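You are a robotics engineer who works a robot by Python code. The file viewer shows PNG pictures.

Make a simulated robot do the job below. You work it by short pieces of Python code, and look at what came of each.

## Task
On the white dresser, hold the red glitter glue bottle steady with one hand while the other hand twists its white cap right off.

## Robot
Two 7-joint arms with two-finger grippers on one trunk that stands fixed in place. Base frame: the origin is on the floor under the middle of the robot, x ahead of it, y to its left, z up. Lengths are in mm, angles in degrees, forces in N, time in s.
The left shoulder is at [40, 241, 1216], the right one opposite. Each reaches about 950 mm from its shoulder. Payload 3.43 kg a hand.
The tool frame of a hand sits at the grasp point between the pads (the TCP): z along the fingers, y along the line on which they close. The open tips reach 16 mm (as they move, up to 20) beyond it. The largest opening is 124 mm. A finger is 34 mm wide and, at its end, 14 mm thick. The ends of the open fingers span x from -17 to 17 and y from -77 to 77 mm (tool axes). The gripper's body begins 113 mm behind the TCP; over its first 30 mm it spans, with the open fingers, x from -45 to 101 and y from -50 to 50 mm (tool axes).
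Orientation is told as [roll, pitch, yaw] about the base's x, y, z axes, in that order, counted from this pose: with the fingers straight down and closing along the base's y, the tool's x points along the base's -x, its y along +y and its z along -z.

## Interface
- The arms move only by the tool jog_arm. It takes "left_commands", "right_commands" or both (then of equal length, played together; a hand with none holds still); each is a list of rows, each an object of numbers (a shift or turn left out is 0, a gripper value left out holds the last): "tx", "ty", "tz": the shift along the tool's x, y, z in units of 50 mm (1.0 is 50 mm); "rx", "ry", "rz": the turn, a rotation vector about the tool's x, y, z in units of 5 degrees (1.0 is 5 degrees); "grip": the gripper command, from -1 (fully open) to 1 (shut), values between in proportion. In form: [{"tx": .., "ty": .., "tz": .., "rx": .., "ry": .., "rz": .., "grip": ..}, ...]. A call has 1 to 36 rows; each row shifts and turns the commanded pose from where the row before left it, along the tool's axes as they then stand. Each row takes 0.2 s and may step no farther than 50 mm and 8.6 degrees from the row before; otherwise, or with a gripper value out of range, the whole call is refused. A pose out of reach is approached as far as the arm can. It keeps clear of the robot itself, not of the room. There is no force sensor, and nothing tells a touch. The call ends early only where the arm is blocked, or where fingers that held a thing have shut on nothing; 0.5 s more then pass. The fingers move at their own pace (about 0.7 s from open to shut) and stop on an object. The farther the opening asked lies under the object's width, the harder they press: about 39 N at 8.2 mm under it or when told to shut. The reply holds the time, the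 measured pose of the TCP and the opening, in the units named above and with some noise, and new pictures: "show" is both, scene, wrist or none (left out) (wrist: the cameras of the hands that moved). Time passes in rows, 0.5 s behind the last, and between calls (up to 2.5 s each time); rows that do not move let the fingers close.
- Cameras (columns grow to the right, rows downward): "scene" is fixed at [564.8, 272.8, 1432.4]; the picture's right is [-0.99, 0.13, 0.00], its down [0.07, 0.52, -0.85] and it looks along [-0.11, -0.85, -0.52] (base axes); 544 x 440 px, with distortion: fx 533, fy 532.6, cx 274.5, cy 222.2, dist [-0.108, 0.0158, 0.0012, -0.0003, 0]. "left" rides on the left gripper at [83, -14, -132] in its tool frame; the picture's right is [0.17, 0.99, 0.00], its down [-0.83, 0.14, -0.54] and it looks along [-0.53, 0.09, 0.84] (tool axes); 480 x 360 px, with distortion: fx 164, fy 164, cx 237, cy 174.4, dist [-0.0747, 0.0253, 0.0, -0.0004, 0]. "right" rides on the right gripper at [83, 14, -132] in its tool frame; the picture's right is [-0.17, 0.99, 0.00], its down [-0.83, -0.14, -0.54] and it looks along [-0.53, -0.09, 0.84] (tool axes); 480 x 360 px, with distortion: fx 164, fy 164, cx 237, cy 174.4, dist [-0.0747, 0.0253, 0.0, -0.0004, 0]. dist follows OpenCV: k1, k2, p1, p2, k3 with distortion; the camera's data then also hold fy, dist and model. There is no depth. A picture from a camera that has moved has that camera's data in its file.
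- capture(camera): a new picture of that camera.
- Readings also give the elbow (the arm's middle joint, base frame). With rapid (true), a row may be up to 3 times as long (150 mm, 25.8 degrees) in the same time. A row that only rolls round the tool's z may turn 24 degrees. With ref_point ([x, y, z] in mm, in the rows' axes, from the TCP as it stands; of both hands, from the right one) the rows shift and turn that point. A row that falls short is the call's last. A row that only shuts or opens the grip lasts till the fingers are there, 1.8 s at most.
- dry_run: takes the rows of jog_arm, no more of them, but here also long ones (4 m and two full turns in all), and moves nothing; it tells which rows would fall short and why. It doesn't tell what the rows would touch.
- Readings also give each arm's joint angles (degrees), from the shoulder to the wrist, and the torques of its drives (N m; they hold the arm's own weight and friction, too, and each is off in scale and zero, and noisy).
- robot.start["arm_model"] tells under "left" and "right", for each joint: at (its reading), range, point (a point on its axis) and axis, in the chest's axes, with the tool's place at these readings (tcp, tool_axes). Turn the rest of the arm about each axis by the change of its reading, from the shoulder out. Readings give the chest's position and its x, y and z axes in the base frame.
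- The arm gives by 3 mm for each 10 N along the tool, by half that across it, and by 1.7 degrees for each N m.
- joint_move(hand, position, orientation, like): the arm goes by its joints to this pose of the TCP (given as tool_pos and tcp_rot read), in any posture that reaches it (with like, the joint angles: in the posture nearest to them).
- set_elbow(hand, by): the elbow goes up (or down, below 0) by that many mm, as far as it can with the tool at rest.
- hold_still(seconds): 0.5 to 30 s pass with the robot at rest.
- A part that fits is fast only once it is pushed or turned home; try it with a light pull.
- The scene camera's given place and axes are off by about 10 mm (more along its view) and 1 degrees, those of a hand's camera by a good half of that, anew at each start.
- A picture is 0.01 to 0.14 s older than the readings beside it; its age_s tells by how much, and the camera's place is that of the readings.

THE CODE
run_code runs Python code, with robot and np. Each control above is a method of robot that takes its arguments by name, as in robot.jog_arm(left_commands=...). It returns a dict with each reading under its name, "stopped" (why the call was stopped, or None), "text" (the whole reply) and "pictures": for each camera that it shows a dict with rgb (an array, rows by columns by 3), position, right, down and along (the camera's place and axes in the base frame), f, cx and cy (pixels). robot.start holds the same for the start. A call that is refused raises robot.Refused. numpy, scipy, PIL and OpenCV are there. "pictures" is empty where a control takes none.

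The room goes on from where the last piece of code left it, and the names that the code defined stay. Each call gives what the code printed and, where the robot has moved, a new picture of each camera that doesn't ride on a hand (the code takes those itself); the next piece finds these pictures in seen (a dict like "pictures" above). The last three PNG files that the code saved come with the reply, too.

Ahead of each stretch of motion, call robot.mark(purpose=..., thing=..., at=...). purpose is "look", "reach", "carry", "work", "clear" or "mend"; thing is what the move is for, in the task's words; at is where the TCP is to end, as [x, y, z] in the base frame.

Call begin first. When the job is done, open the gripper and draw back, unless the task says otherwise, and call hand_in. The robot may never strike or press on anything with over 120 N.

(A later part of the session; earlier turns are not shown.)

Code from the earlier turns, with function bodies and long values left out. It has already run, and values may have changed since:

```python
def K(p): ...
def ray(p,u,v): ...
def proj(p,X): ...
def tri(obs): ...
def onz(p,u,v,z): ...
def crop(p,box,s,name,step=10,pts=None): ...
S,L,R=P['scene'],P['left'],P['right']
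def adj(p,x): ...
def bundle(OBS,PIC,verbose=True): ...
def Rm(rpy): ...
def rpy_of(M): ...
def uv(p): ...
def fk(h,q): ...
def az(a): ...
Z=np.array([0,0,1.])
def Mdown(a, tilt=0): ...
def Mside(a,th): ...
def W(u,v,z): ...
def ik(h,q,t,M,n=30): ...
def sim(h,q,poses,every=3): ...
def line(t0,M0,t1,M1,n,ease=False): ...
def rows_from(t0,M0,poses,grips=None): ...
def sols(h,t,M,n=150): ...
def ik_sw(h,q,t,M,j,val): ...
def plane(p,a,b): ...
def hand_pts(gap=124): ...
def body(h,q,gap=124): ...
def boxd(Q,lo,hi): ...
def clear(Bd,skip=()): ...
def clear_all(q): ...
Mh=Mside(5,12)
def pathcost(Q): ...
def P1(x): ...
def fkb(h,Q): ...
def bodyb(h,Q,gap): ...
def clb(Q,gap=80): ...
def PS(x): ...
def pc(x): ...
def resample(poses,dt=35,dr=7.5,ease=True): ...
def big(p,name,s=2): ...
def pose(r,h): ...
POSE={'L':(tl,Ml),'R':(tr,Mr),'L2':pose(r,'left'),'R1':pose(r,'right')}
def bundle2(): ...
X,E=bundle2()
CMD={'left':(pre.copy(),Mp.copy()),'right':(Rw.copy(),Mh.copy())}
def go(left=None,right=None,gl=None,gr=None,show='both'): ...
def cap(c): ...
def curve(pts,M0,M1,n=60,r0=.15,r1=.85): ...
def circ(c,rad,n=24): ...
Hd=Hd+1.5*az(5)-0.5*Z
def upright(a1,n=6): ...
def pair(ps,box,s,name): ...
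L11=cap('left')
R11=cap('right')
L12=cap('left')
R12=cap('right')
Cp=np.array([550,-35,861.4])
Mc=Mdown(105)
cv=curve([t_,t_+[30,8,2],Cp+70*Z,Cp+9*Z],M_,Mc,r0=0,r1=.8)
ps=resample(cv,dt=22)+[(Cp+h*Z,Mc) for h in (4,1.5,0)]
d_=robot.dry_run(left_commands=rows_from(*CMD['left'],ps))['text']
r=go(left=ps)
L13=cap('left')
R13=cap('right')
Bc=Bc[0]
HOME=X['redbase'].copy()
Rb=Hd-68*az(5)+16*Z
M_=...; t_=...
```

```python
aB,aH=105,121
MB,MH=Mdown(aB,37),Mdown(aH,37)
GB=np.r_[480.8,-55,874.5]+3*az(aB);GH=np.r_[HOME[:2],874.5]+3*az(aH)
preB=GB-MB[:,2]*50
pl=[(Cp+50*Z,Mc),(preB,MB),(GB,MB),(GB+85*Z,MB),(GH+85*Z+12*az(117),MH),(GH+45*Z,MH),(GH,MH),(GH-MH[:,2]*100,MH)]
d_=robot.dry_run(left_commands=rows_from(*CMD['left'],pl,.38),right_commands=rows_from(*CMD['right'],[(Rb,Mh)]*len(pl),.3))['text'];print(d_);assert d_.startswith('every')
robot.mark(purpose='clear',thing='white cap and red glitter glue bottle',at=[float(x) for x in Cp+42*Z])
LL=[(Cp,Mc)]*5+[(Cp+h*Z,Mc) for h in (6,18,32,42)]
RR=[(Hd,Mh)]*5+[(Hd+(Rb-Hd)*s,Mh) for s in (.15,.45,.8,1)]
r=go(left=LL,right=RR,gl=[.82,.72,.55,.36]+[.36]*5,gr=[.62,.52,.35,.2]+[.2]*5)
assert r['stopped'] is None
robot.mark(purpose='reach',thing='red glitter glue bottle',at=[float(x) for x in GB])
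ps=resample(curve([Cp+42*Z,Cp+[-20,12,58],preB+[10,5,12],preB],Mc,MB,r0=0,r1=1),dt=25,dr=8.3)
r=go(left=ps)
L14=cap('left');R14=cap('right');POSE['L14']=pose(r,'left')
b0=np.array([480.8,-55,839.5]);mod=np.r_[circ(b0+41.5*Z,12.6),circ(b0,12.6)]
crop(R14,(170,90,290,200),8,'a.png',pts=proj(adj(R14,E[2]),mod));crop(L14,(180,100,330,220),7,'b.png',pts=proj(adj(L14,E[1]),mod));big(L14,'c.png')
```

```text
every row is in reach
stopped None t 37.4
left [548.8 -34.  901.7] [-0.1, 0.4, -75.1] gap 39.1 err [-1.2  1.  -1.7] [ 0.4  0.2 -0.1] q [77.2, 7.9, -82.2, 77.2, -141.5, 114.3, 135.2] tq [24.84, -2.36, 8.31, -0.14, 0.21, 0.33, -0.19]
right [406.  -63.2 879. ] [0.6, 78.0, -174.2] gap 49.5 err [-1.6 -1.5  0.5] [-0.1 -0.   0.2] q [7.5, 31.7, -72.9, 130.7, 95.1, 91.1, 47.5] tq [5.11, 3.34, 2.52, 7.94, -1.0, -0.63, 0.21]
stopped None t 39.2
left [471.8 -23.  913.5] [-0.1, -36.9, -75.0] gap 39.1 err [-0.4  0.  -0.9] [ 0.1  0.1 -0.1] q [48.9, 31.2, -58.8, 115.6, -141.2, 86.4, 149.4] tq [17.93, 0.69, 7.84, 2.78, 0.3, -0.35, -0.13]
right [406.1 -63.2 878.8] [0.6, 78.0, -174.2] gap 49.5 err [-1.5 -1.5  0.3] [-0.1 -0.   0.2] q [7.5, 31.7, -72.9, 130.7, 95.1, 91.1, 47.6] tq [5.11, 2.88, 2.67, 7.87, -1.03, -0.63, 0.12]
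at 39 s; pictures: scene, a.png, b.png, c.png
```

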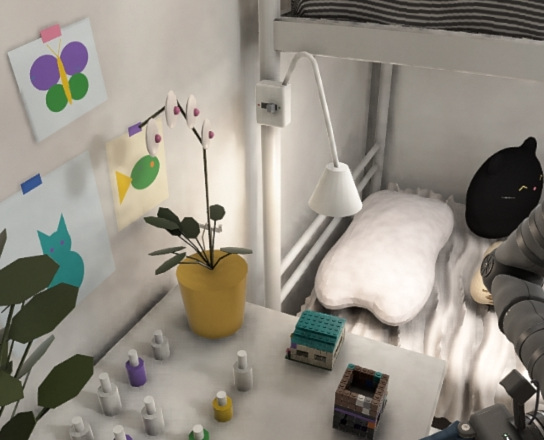

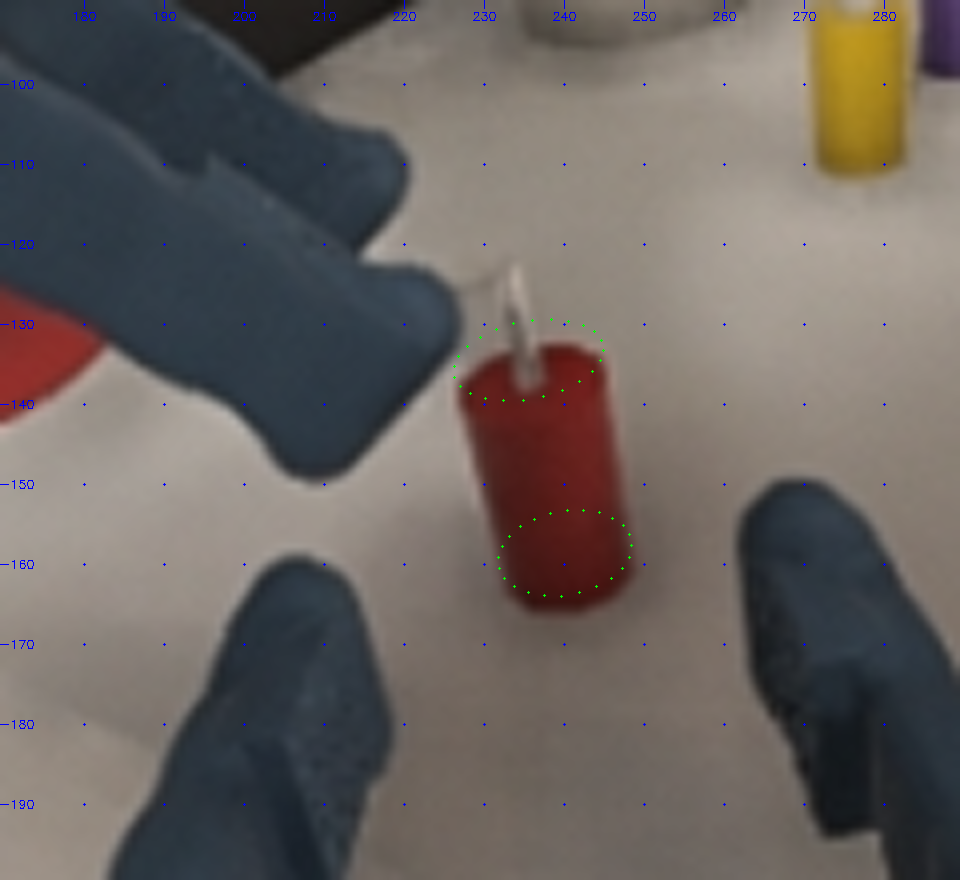

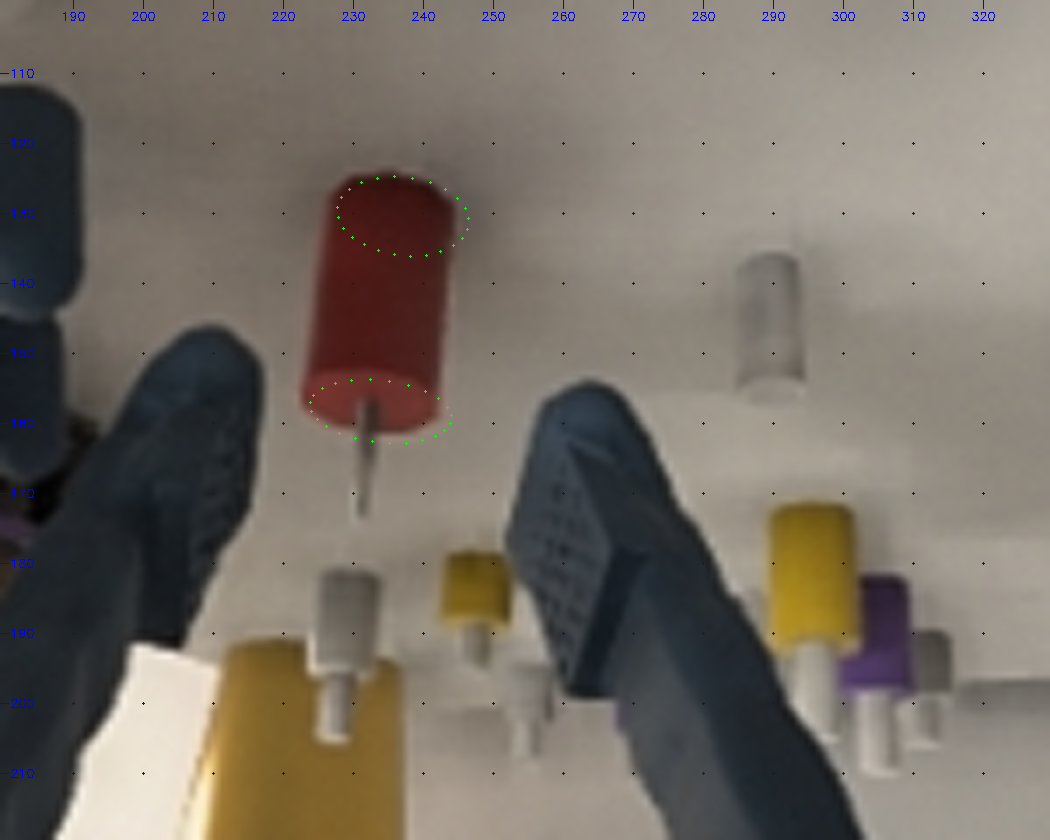

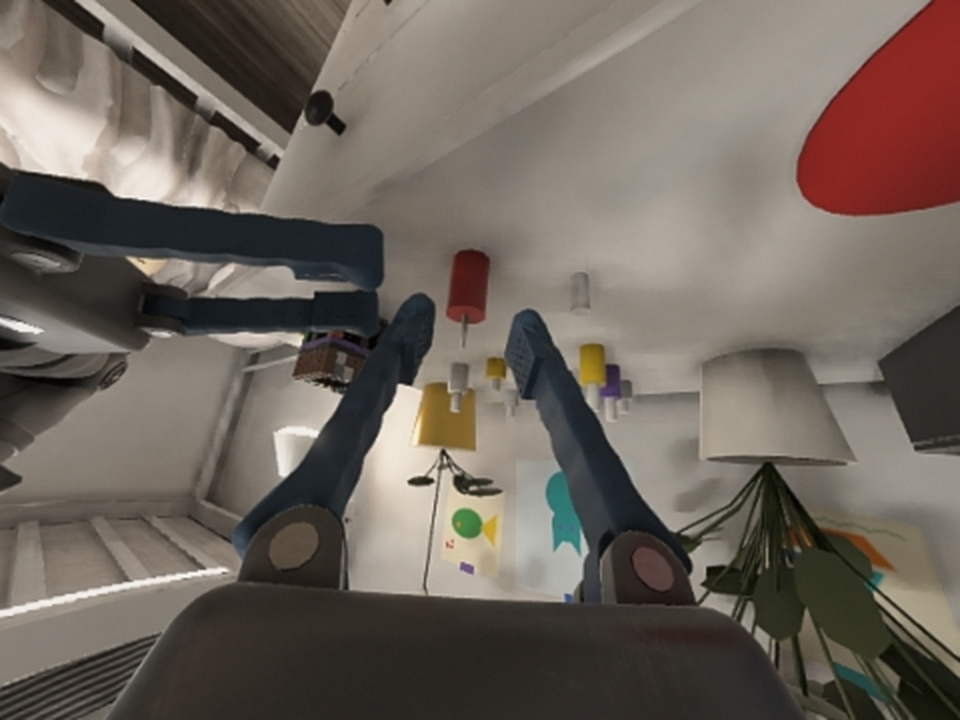

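```python
bb,rr=tri([(adj(R14,E[2]),235.7,137.5),(adj(L14,E[1]),232.4,156.8)]);print(bb,rr)
GB=np.r_[bb[:2],872.5]+3*az(aB)
assert np.linalg.norm(bb-[480,-55,880])<6
r=go(left=[(preB+(GB-preB)*s,MB) for s in (.25,.6,.87,1)]+[(GB,MB)]*4,gl=[.36]*4+[.48,.58,.68,.8])
L15=cap('left');R15=cap('right');POSE['L15']=pose(r,'left')
crop(R15,(170,90,290,200),8,'a.png');crop(L15,(180,100,330,220),7,'b.png')
```

```text
[478.3 -55.1 878.5] [array([ 0.1, -0.6]), array([-0.2, -0.6])]
stopped None t 41.5
left [477.4 -52.5 869.6] [-0.2, -36.9, -74.9] gap 25.8 err [-0.1 -0.3 -2.9] [ 0.1  0.2 -0. ] q [46.0, 26.7, -61.3, 110.0, -144.7, 82.7, 149.1] tq [18.3, -0.94, 7.44, 3.24, 0.24, -0.31, -0.11]
right [406.1 -63.2 878.8] [0.7, 78.0, -174.2] gap 49.5 err [-1.5 -1.5  0.3] [-0.1 -0.   0.1] q [7.5, 31.7, -72.9, 130.7, 95.1, 91.1, 47.5] tq [5.5, 3.24, 2.54, 8.2, -0.92, -0.7, 0.15]
at 42 s; pictures: scene, a.png, b.png
```

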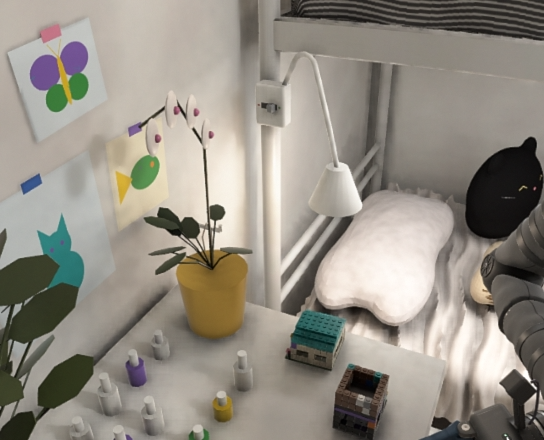

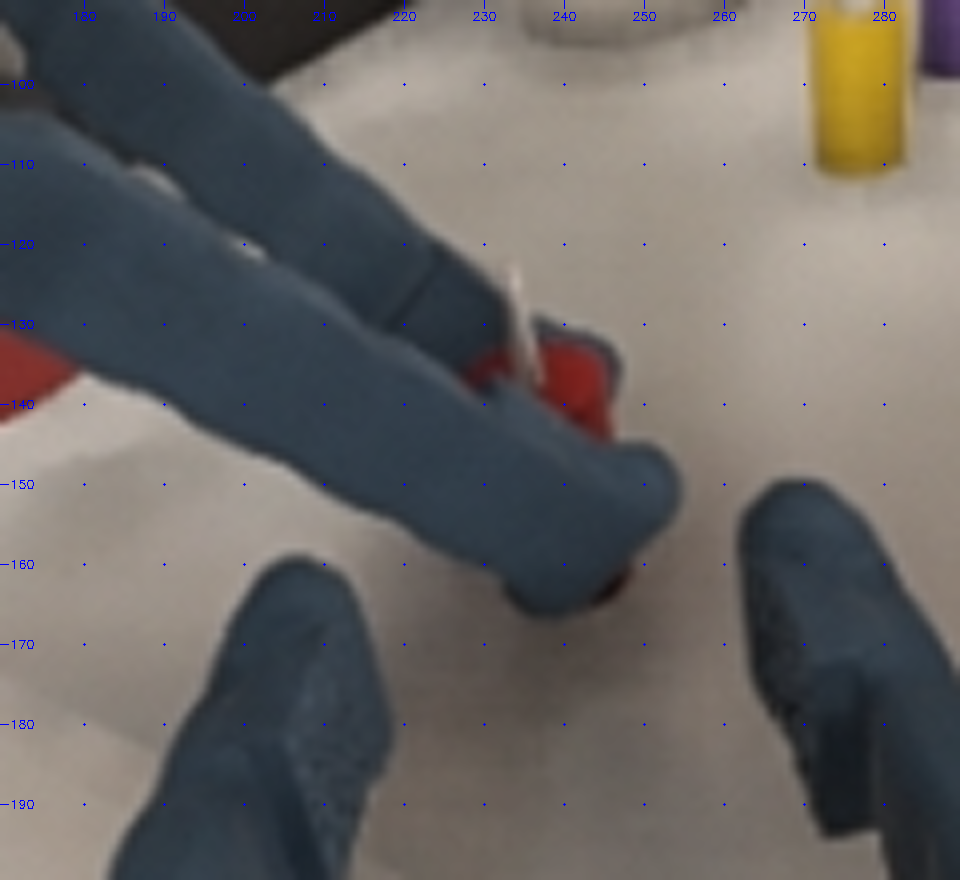

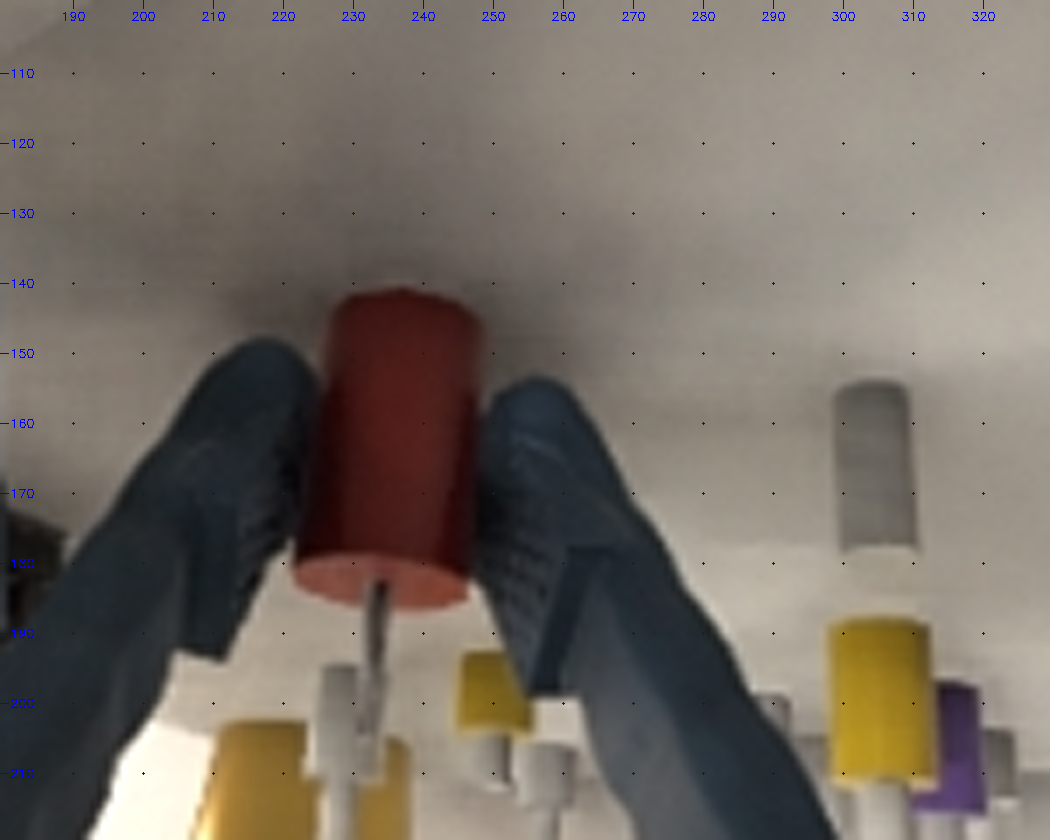

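```python
GH=np.r_[HOME[:2],POSE['L15'][0][2]]+3*az(aH)
dirc=(GH-GB)*[1,1,0];dirc/=np.linalg.norm(dirc)
cv=curve([GB,GB+45*Z,GB+82*Z+40*dirc,GH+90*Z-110*dirc,GH+84*Z-12*dirc,GH+42*Z,GH+10*Z],MB,MH,r0=.15,r1=.65)
ps=resample(cv,dt=28)
q=np.array(r['left_joint angles'])
for t_,M_ in ps:
    q=ik('left',q,t_,M_);print(uv(t_),{k:round(v) for k,v in clear(body('left',q,26)[0]).items() if v<30})
d_=robot.dry_run(left_commands=rows_from(*CMD['left'],ps+[(GH-2*Z,MH)]))['text'];print(d_);assert d_.startswith('every')
robot.mark(purpose='carry',thing='red glitter glue bottle',at=[float(x) for x in GH])
r=go(left=ps)
L16=cap('left');R16=cap('right');POSE['L16']=pose(r,'left')
big(R16,'a.png');pair([L15,L16],(190,110,280,220),7,'b.png');big(L16,'c.png')
```

```text
[-255.7  150.7  885.6] {'dresser': 28}
[-250.1  147.3  911. ] {}
[-236.2  139.1  931.4] {}
[-216.3  127.3  943.8] {}
[-194.5  114.3  950.6] {}
[-172.1  101.1  954.5] {}
[-149.6   87.7  956.6] {}
[-127.    74.2  957.6] {'plant': 20}
[-104.4   60.8  957.7] {'plant': 10}
[-81.7  47.4 957.1] {'plant': 6}
[-59.2  34.  954.9] {'plant': 12}
[-37.2  20.9 948.9] {'bottles': 26, 'white': 29, 'plant': 15}
[-18.6   9.9 934.6] {'bottles': 17, 'white': 28, 'pot': 19, 'leaves': 26, 'plant': 17}
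[ -9.    4.2 911. ] {'bottles': 9, 'white': 21, 'pot': 14, 'plant': 16}
[ -6.7   2.8 890.1] {'bottles': -1, 'white': 12, 'pot': 12, 'plant': 16}
[ -6.5   2.7 879.6] {'dresser': 22, 'bottles': -4, 'white': 4, 'pot': 12, 'plant': 16}
every row is in reach
stopped None t 45.2
left [ 610.3 -309.3  876.9] [0.0, -37.1, -59.2] gap 25.8 err [-1.5  0.5 -2.7] [-0.1 -0.1 -0.2] q [62.9, -19.4, -67.1, 46.7, -148.7, 65.9, 162.5] tq [22.17, -8.07, 4.66, 4.09, 0.11, -0.42, -0.06]
right [406.1 -63.2 878.8] [0.6, 78.0, -174.2] gap 49.5 err [-1.5 -1.5  0.3] [-0.1 -0.   0.2] q [7.5, 31.7, -72.9, 130.7, 95.1, 91.1, 47.5] tq [6.0, 3.83, 2.35, 8.23, -0.91, -0.72, 0.18]
at 45 s; pictures: scene, a.png, b.png, c.png
```

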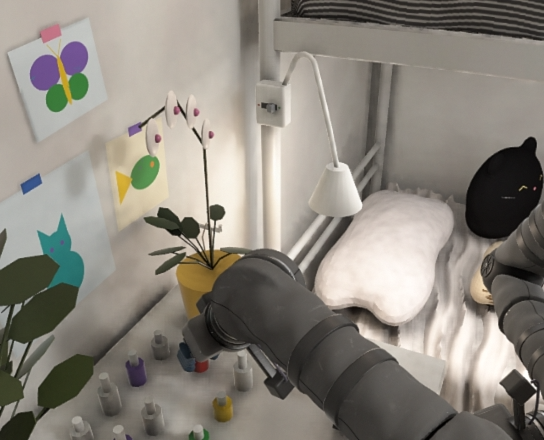

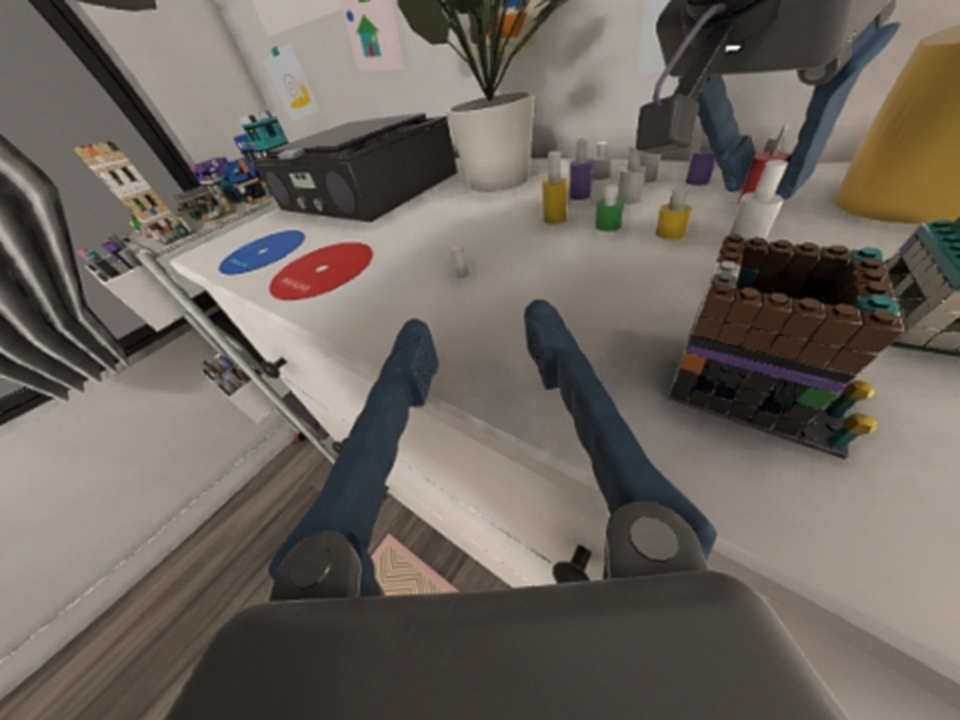

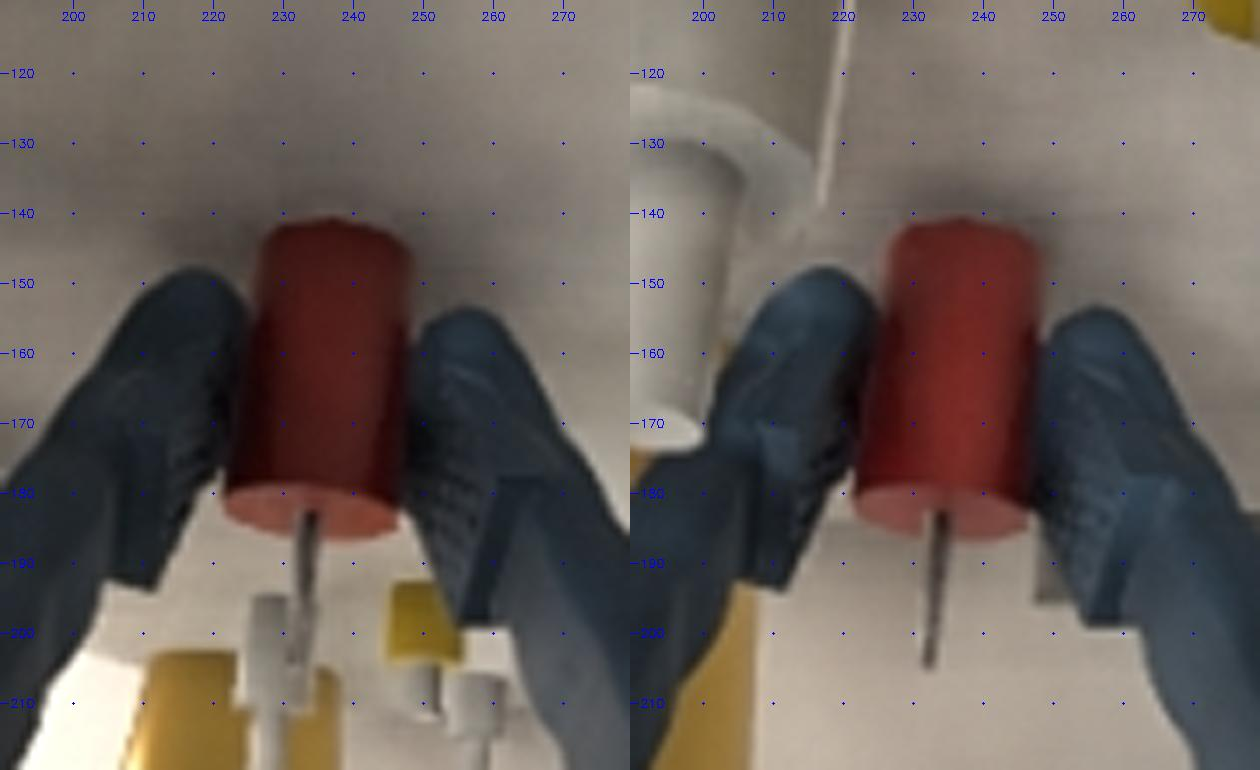

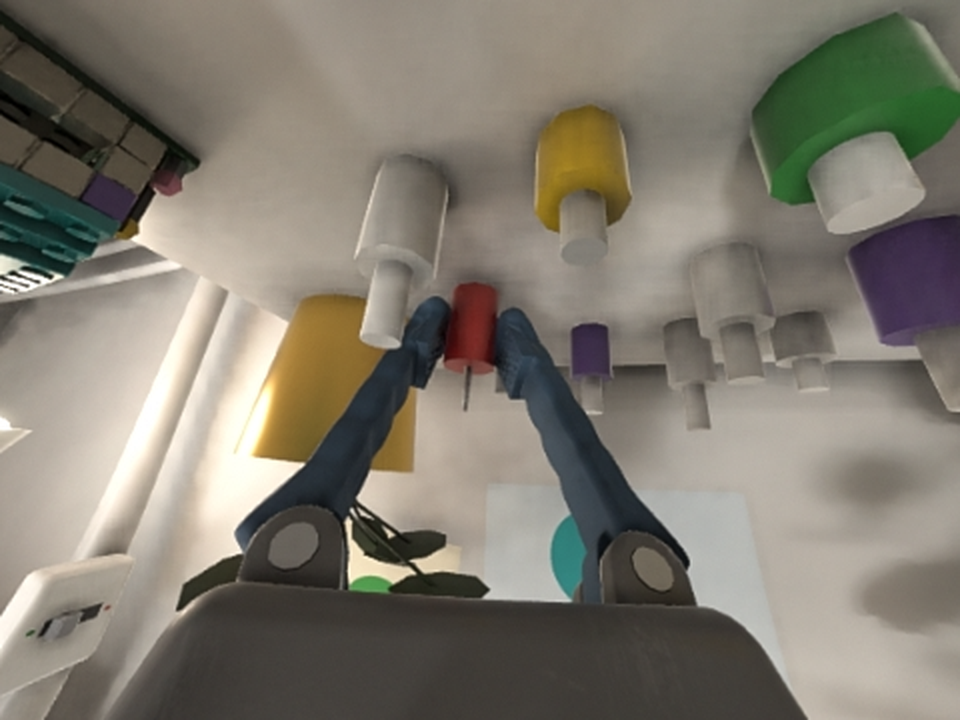

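```python
r=go(left=[(GH+h*Z,MH) for h in (5.5,2.5,1)])
assert r['left_tool_pos'][2]<871
g=CMD['left'][0]
end=g-MH[:,2]*190+50*az(170)
out=resample(curve([g,g-MH[:,2]*40+8*Z,g-MH[:,2]*100+20*Z,end],MH,Mdown(105,30),r0=.45,r1=1),dt=32)
LL=[(g,MH)]*4+out
d_=robot.dry_run(left_commands=rows_from(*CMD['left'],LL))['text'];print(d_);assert d_.startswith('every')
robot.mark(purpose='clear',thing='red glitter glue bottle',at=[float(x) for x in end])
r=go(left=LL,gl=[.58,.46,.33,.33]+[.33]*len(out))
L17=cap('left');R17=cap('right');S17=cap('scene')
big(R17,'a.png');pair([S,S17],(50,220,400,440),2,'b.png');big(L17,'c.png')
```

```text
stopped None t 46.1
left [ 612.6 -309.4  871.4] [0.1, -37.1, -59.2] gap 25.8 err [0.8 0.4 0.8] [-0.  -0.1 -0.1] q [62.4, -19.8, -67.0, 45.3, -148.4, 64.8, 161.9] tq [19.12, -7.02, 3.63, 2.16, 0.3, 0.13, -0.15]
right [406.  -63.1 878.8] [0.7, 78.0, -174.1] gap 49.5 err [-1.6 -1.4  0.3] [-0.1 -0.   0.2] q [7.5, 31.7, -72.9, 130.7, 95.1, 91.1, 47.5] tq [5.54, 3.15, 2.43, 8.21, -0.95, -0.7, 0.16]
Traceback (most recent call last):
  File "code37", line 2, in <module>
    assert r['left_tool_pos'][2]<871
           ^^^^^^^^^^^^^^^^^^^^^^^^^
AssertionError
at 46 s; pictures: scene
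```

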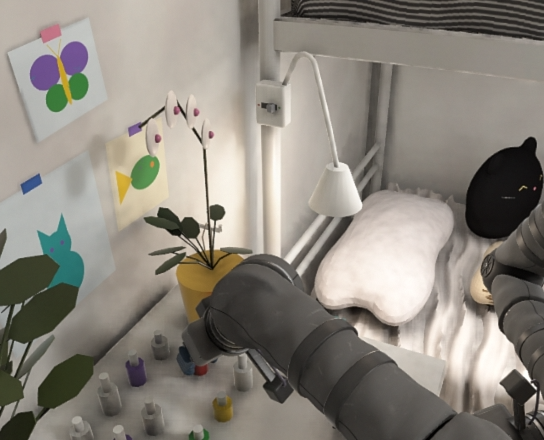

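```python
g=CMD['left'][0]
end=g-MH[:,2]*190+50*az(170)
out=resample(curve([g,g-MH[:,2]*40+8*Z,g-MH[:,2]*100+20*Z,end],MH,Mdown(105,30),r0=.45,r1=1),dt=32)
LL=[(g,MH)]*4+out
d_=robot.dry_run(left_commands=rows_from(*CMD['left'],LL))['text'];print(d_);assert d_.startswith('every')
robot.mark(purpose='clear',thing='red glitter glue bottle',at=[float(x) for x in end])
r=go(left=LL,gl=[.58,.46,.33,.33]+[.33]*(len(out)-3)+[0,-.2,-.2])
L17=cap('left');R17=cap('right');S17=cap('scene')
big(R17,'a.png');pair([S,S17],(50,220,400,440),2,'b.png');big(L17,'c.png')
```

```text
every row is in reach
stopped None t 49.7
left [ 503.7 -204.2 1020. ] [0.2, -29.7, -74.8] gap 74.7 err [ 0.1 -1.1 -2.3] [ 0.3 -0.1  0.3] q [75.0, 1.7, -69.2, 89.3, -138.9, 95.8, 158.0] tq [22.52, -3.12, 8.49, 0.65, 0.15, -0.1, -0.15]
right [406.1 -63.2 878.8] [0.6, 78.0, -174.2] gap 49.5 err [-1.5 -1.5  0.3] [-0.1 -0.   0.2] q [7.5, 31.7, -72.9, 130.7, 95.1, 91.1, 47.6] tq [5.02, 2.82, 2.5, 8.01, -1.0, -0.63, 0.13]
at 50 s; pictures: scene, a.png, b.png, c.png
```

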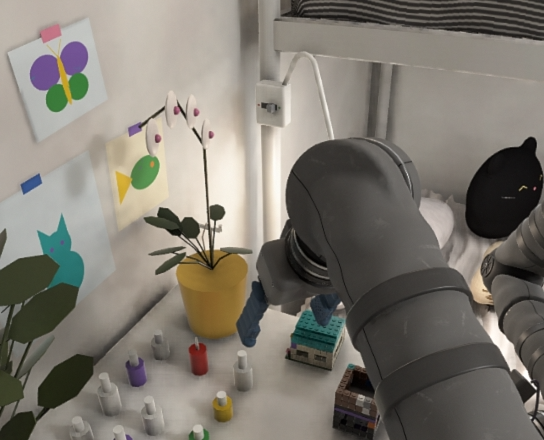

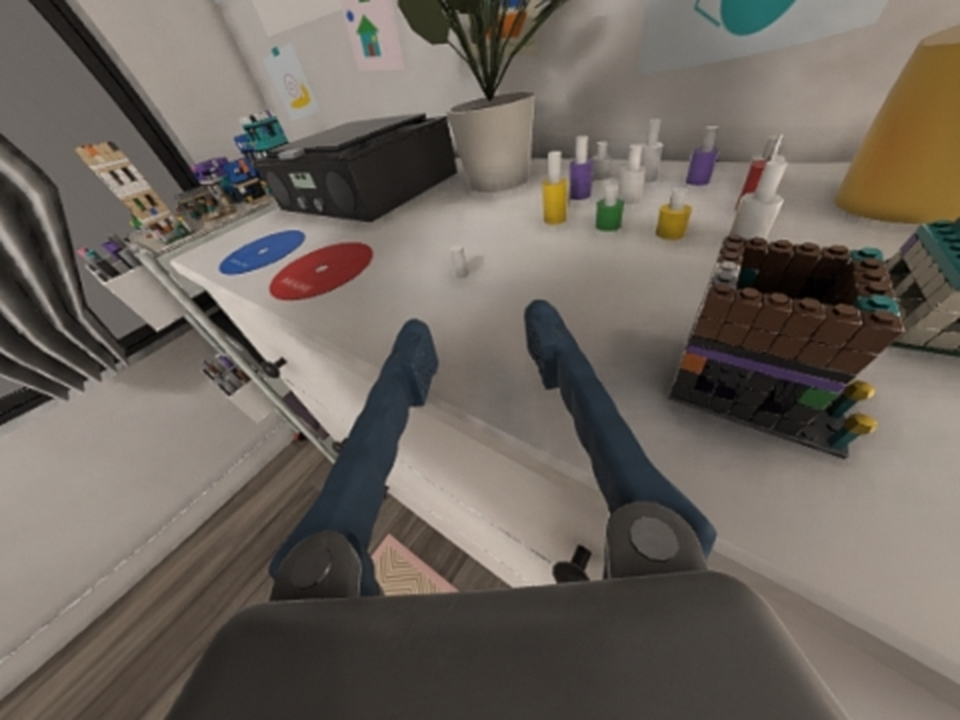

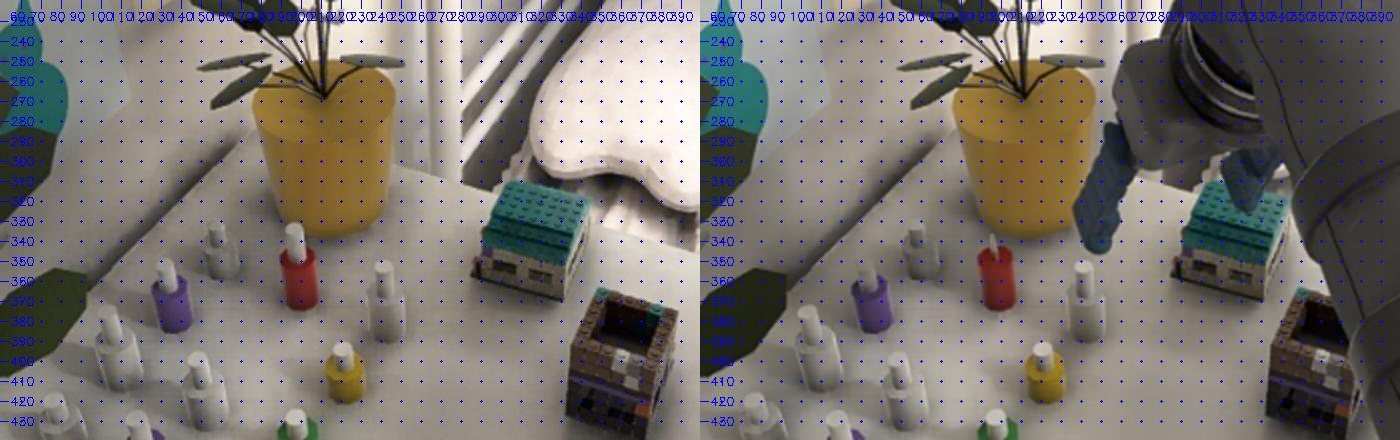

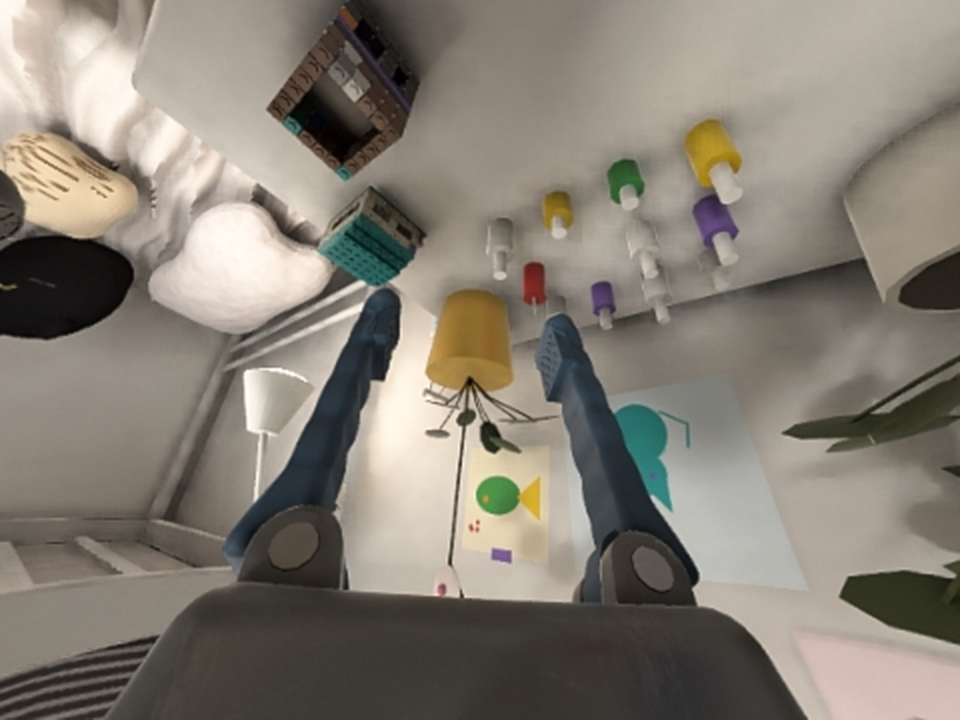

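Request:
hand_in()

```text
Handed in.
```

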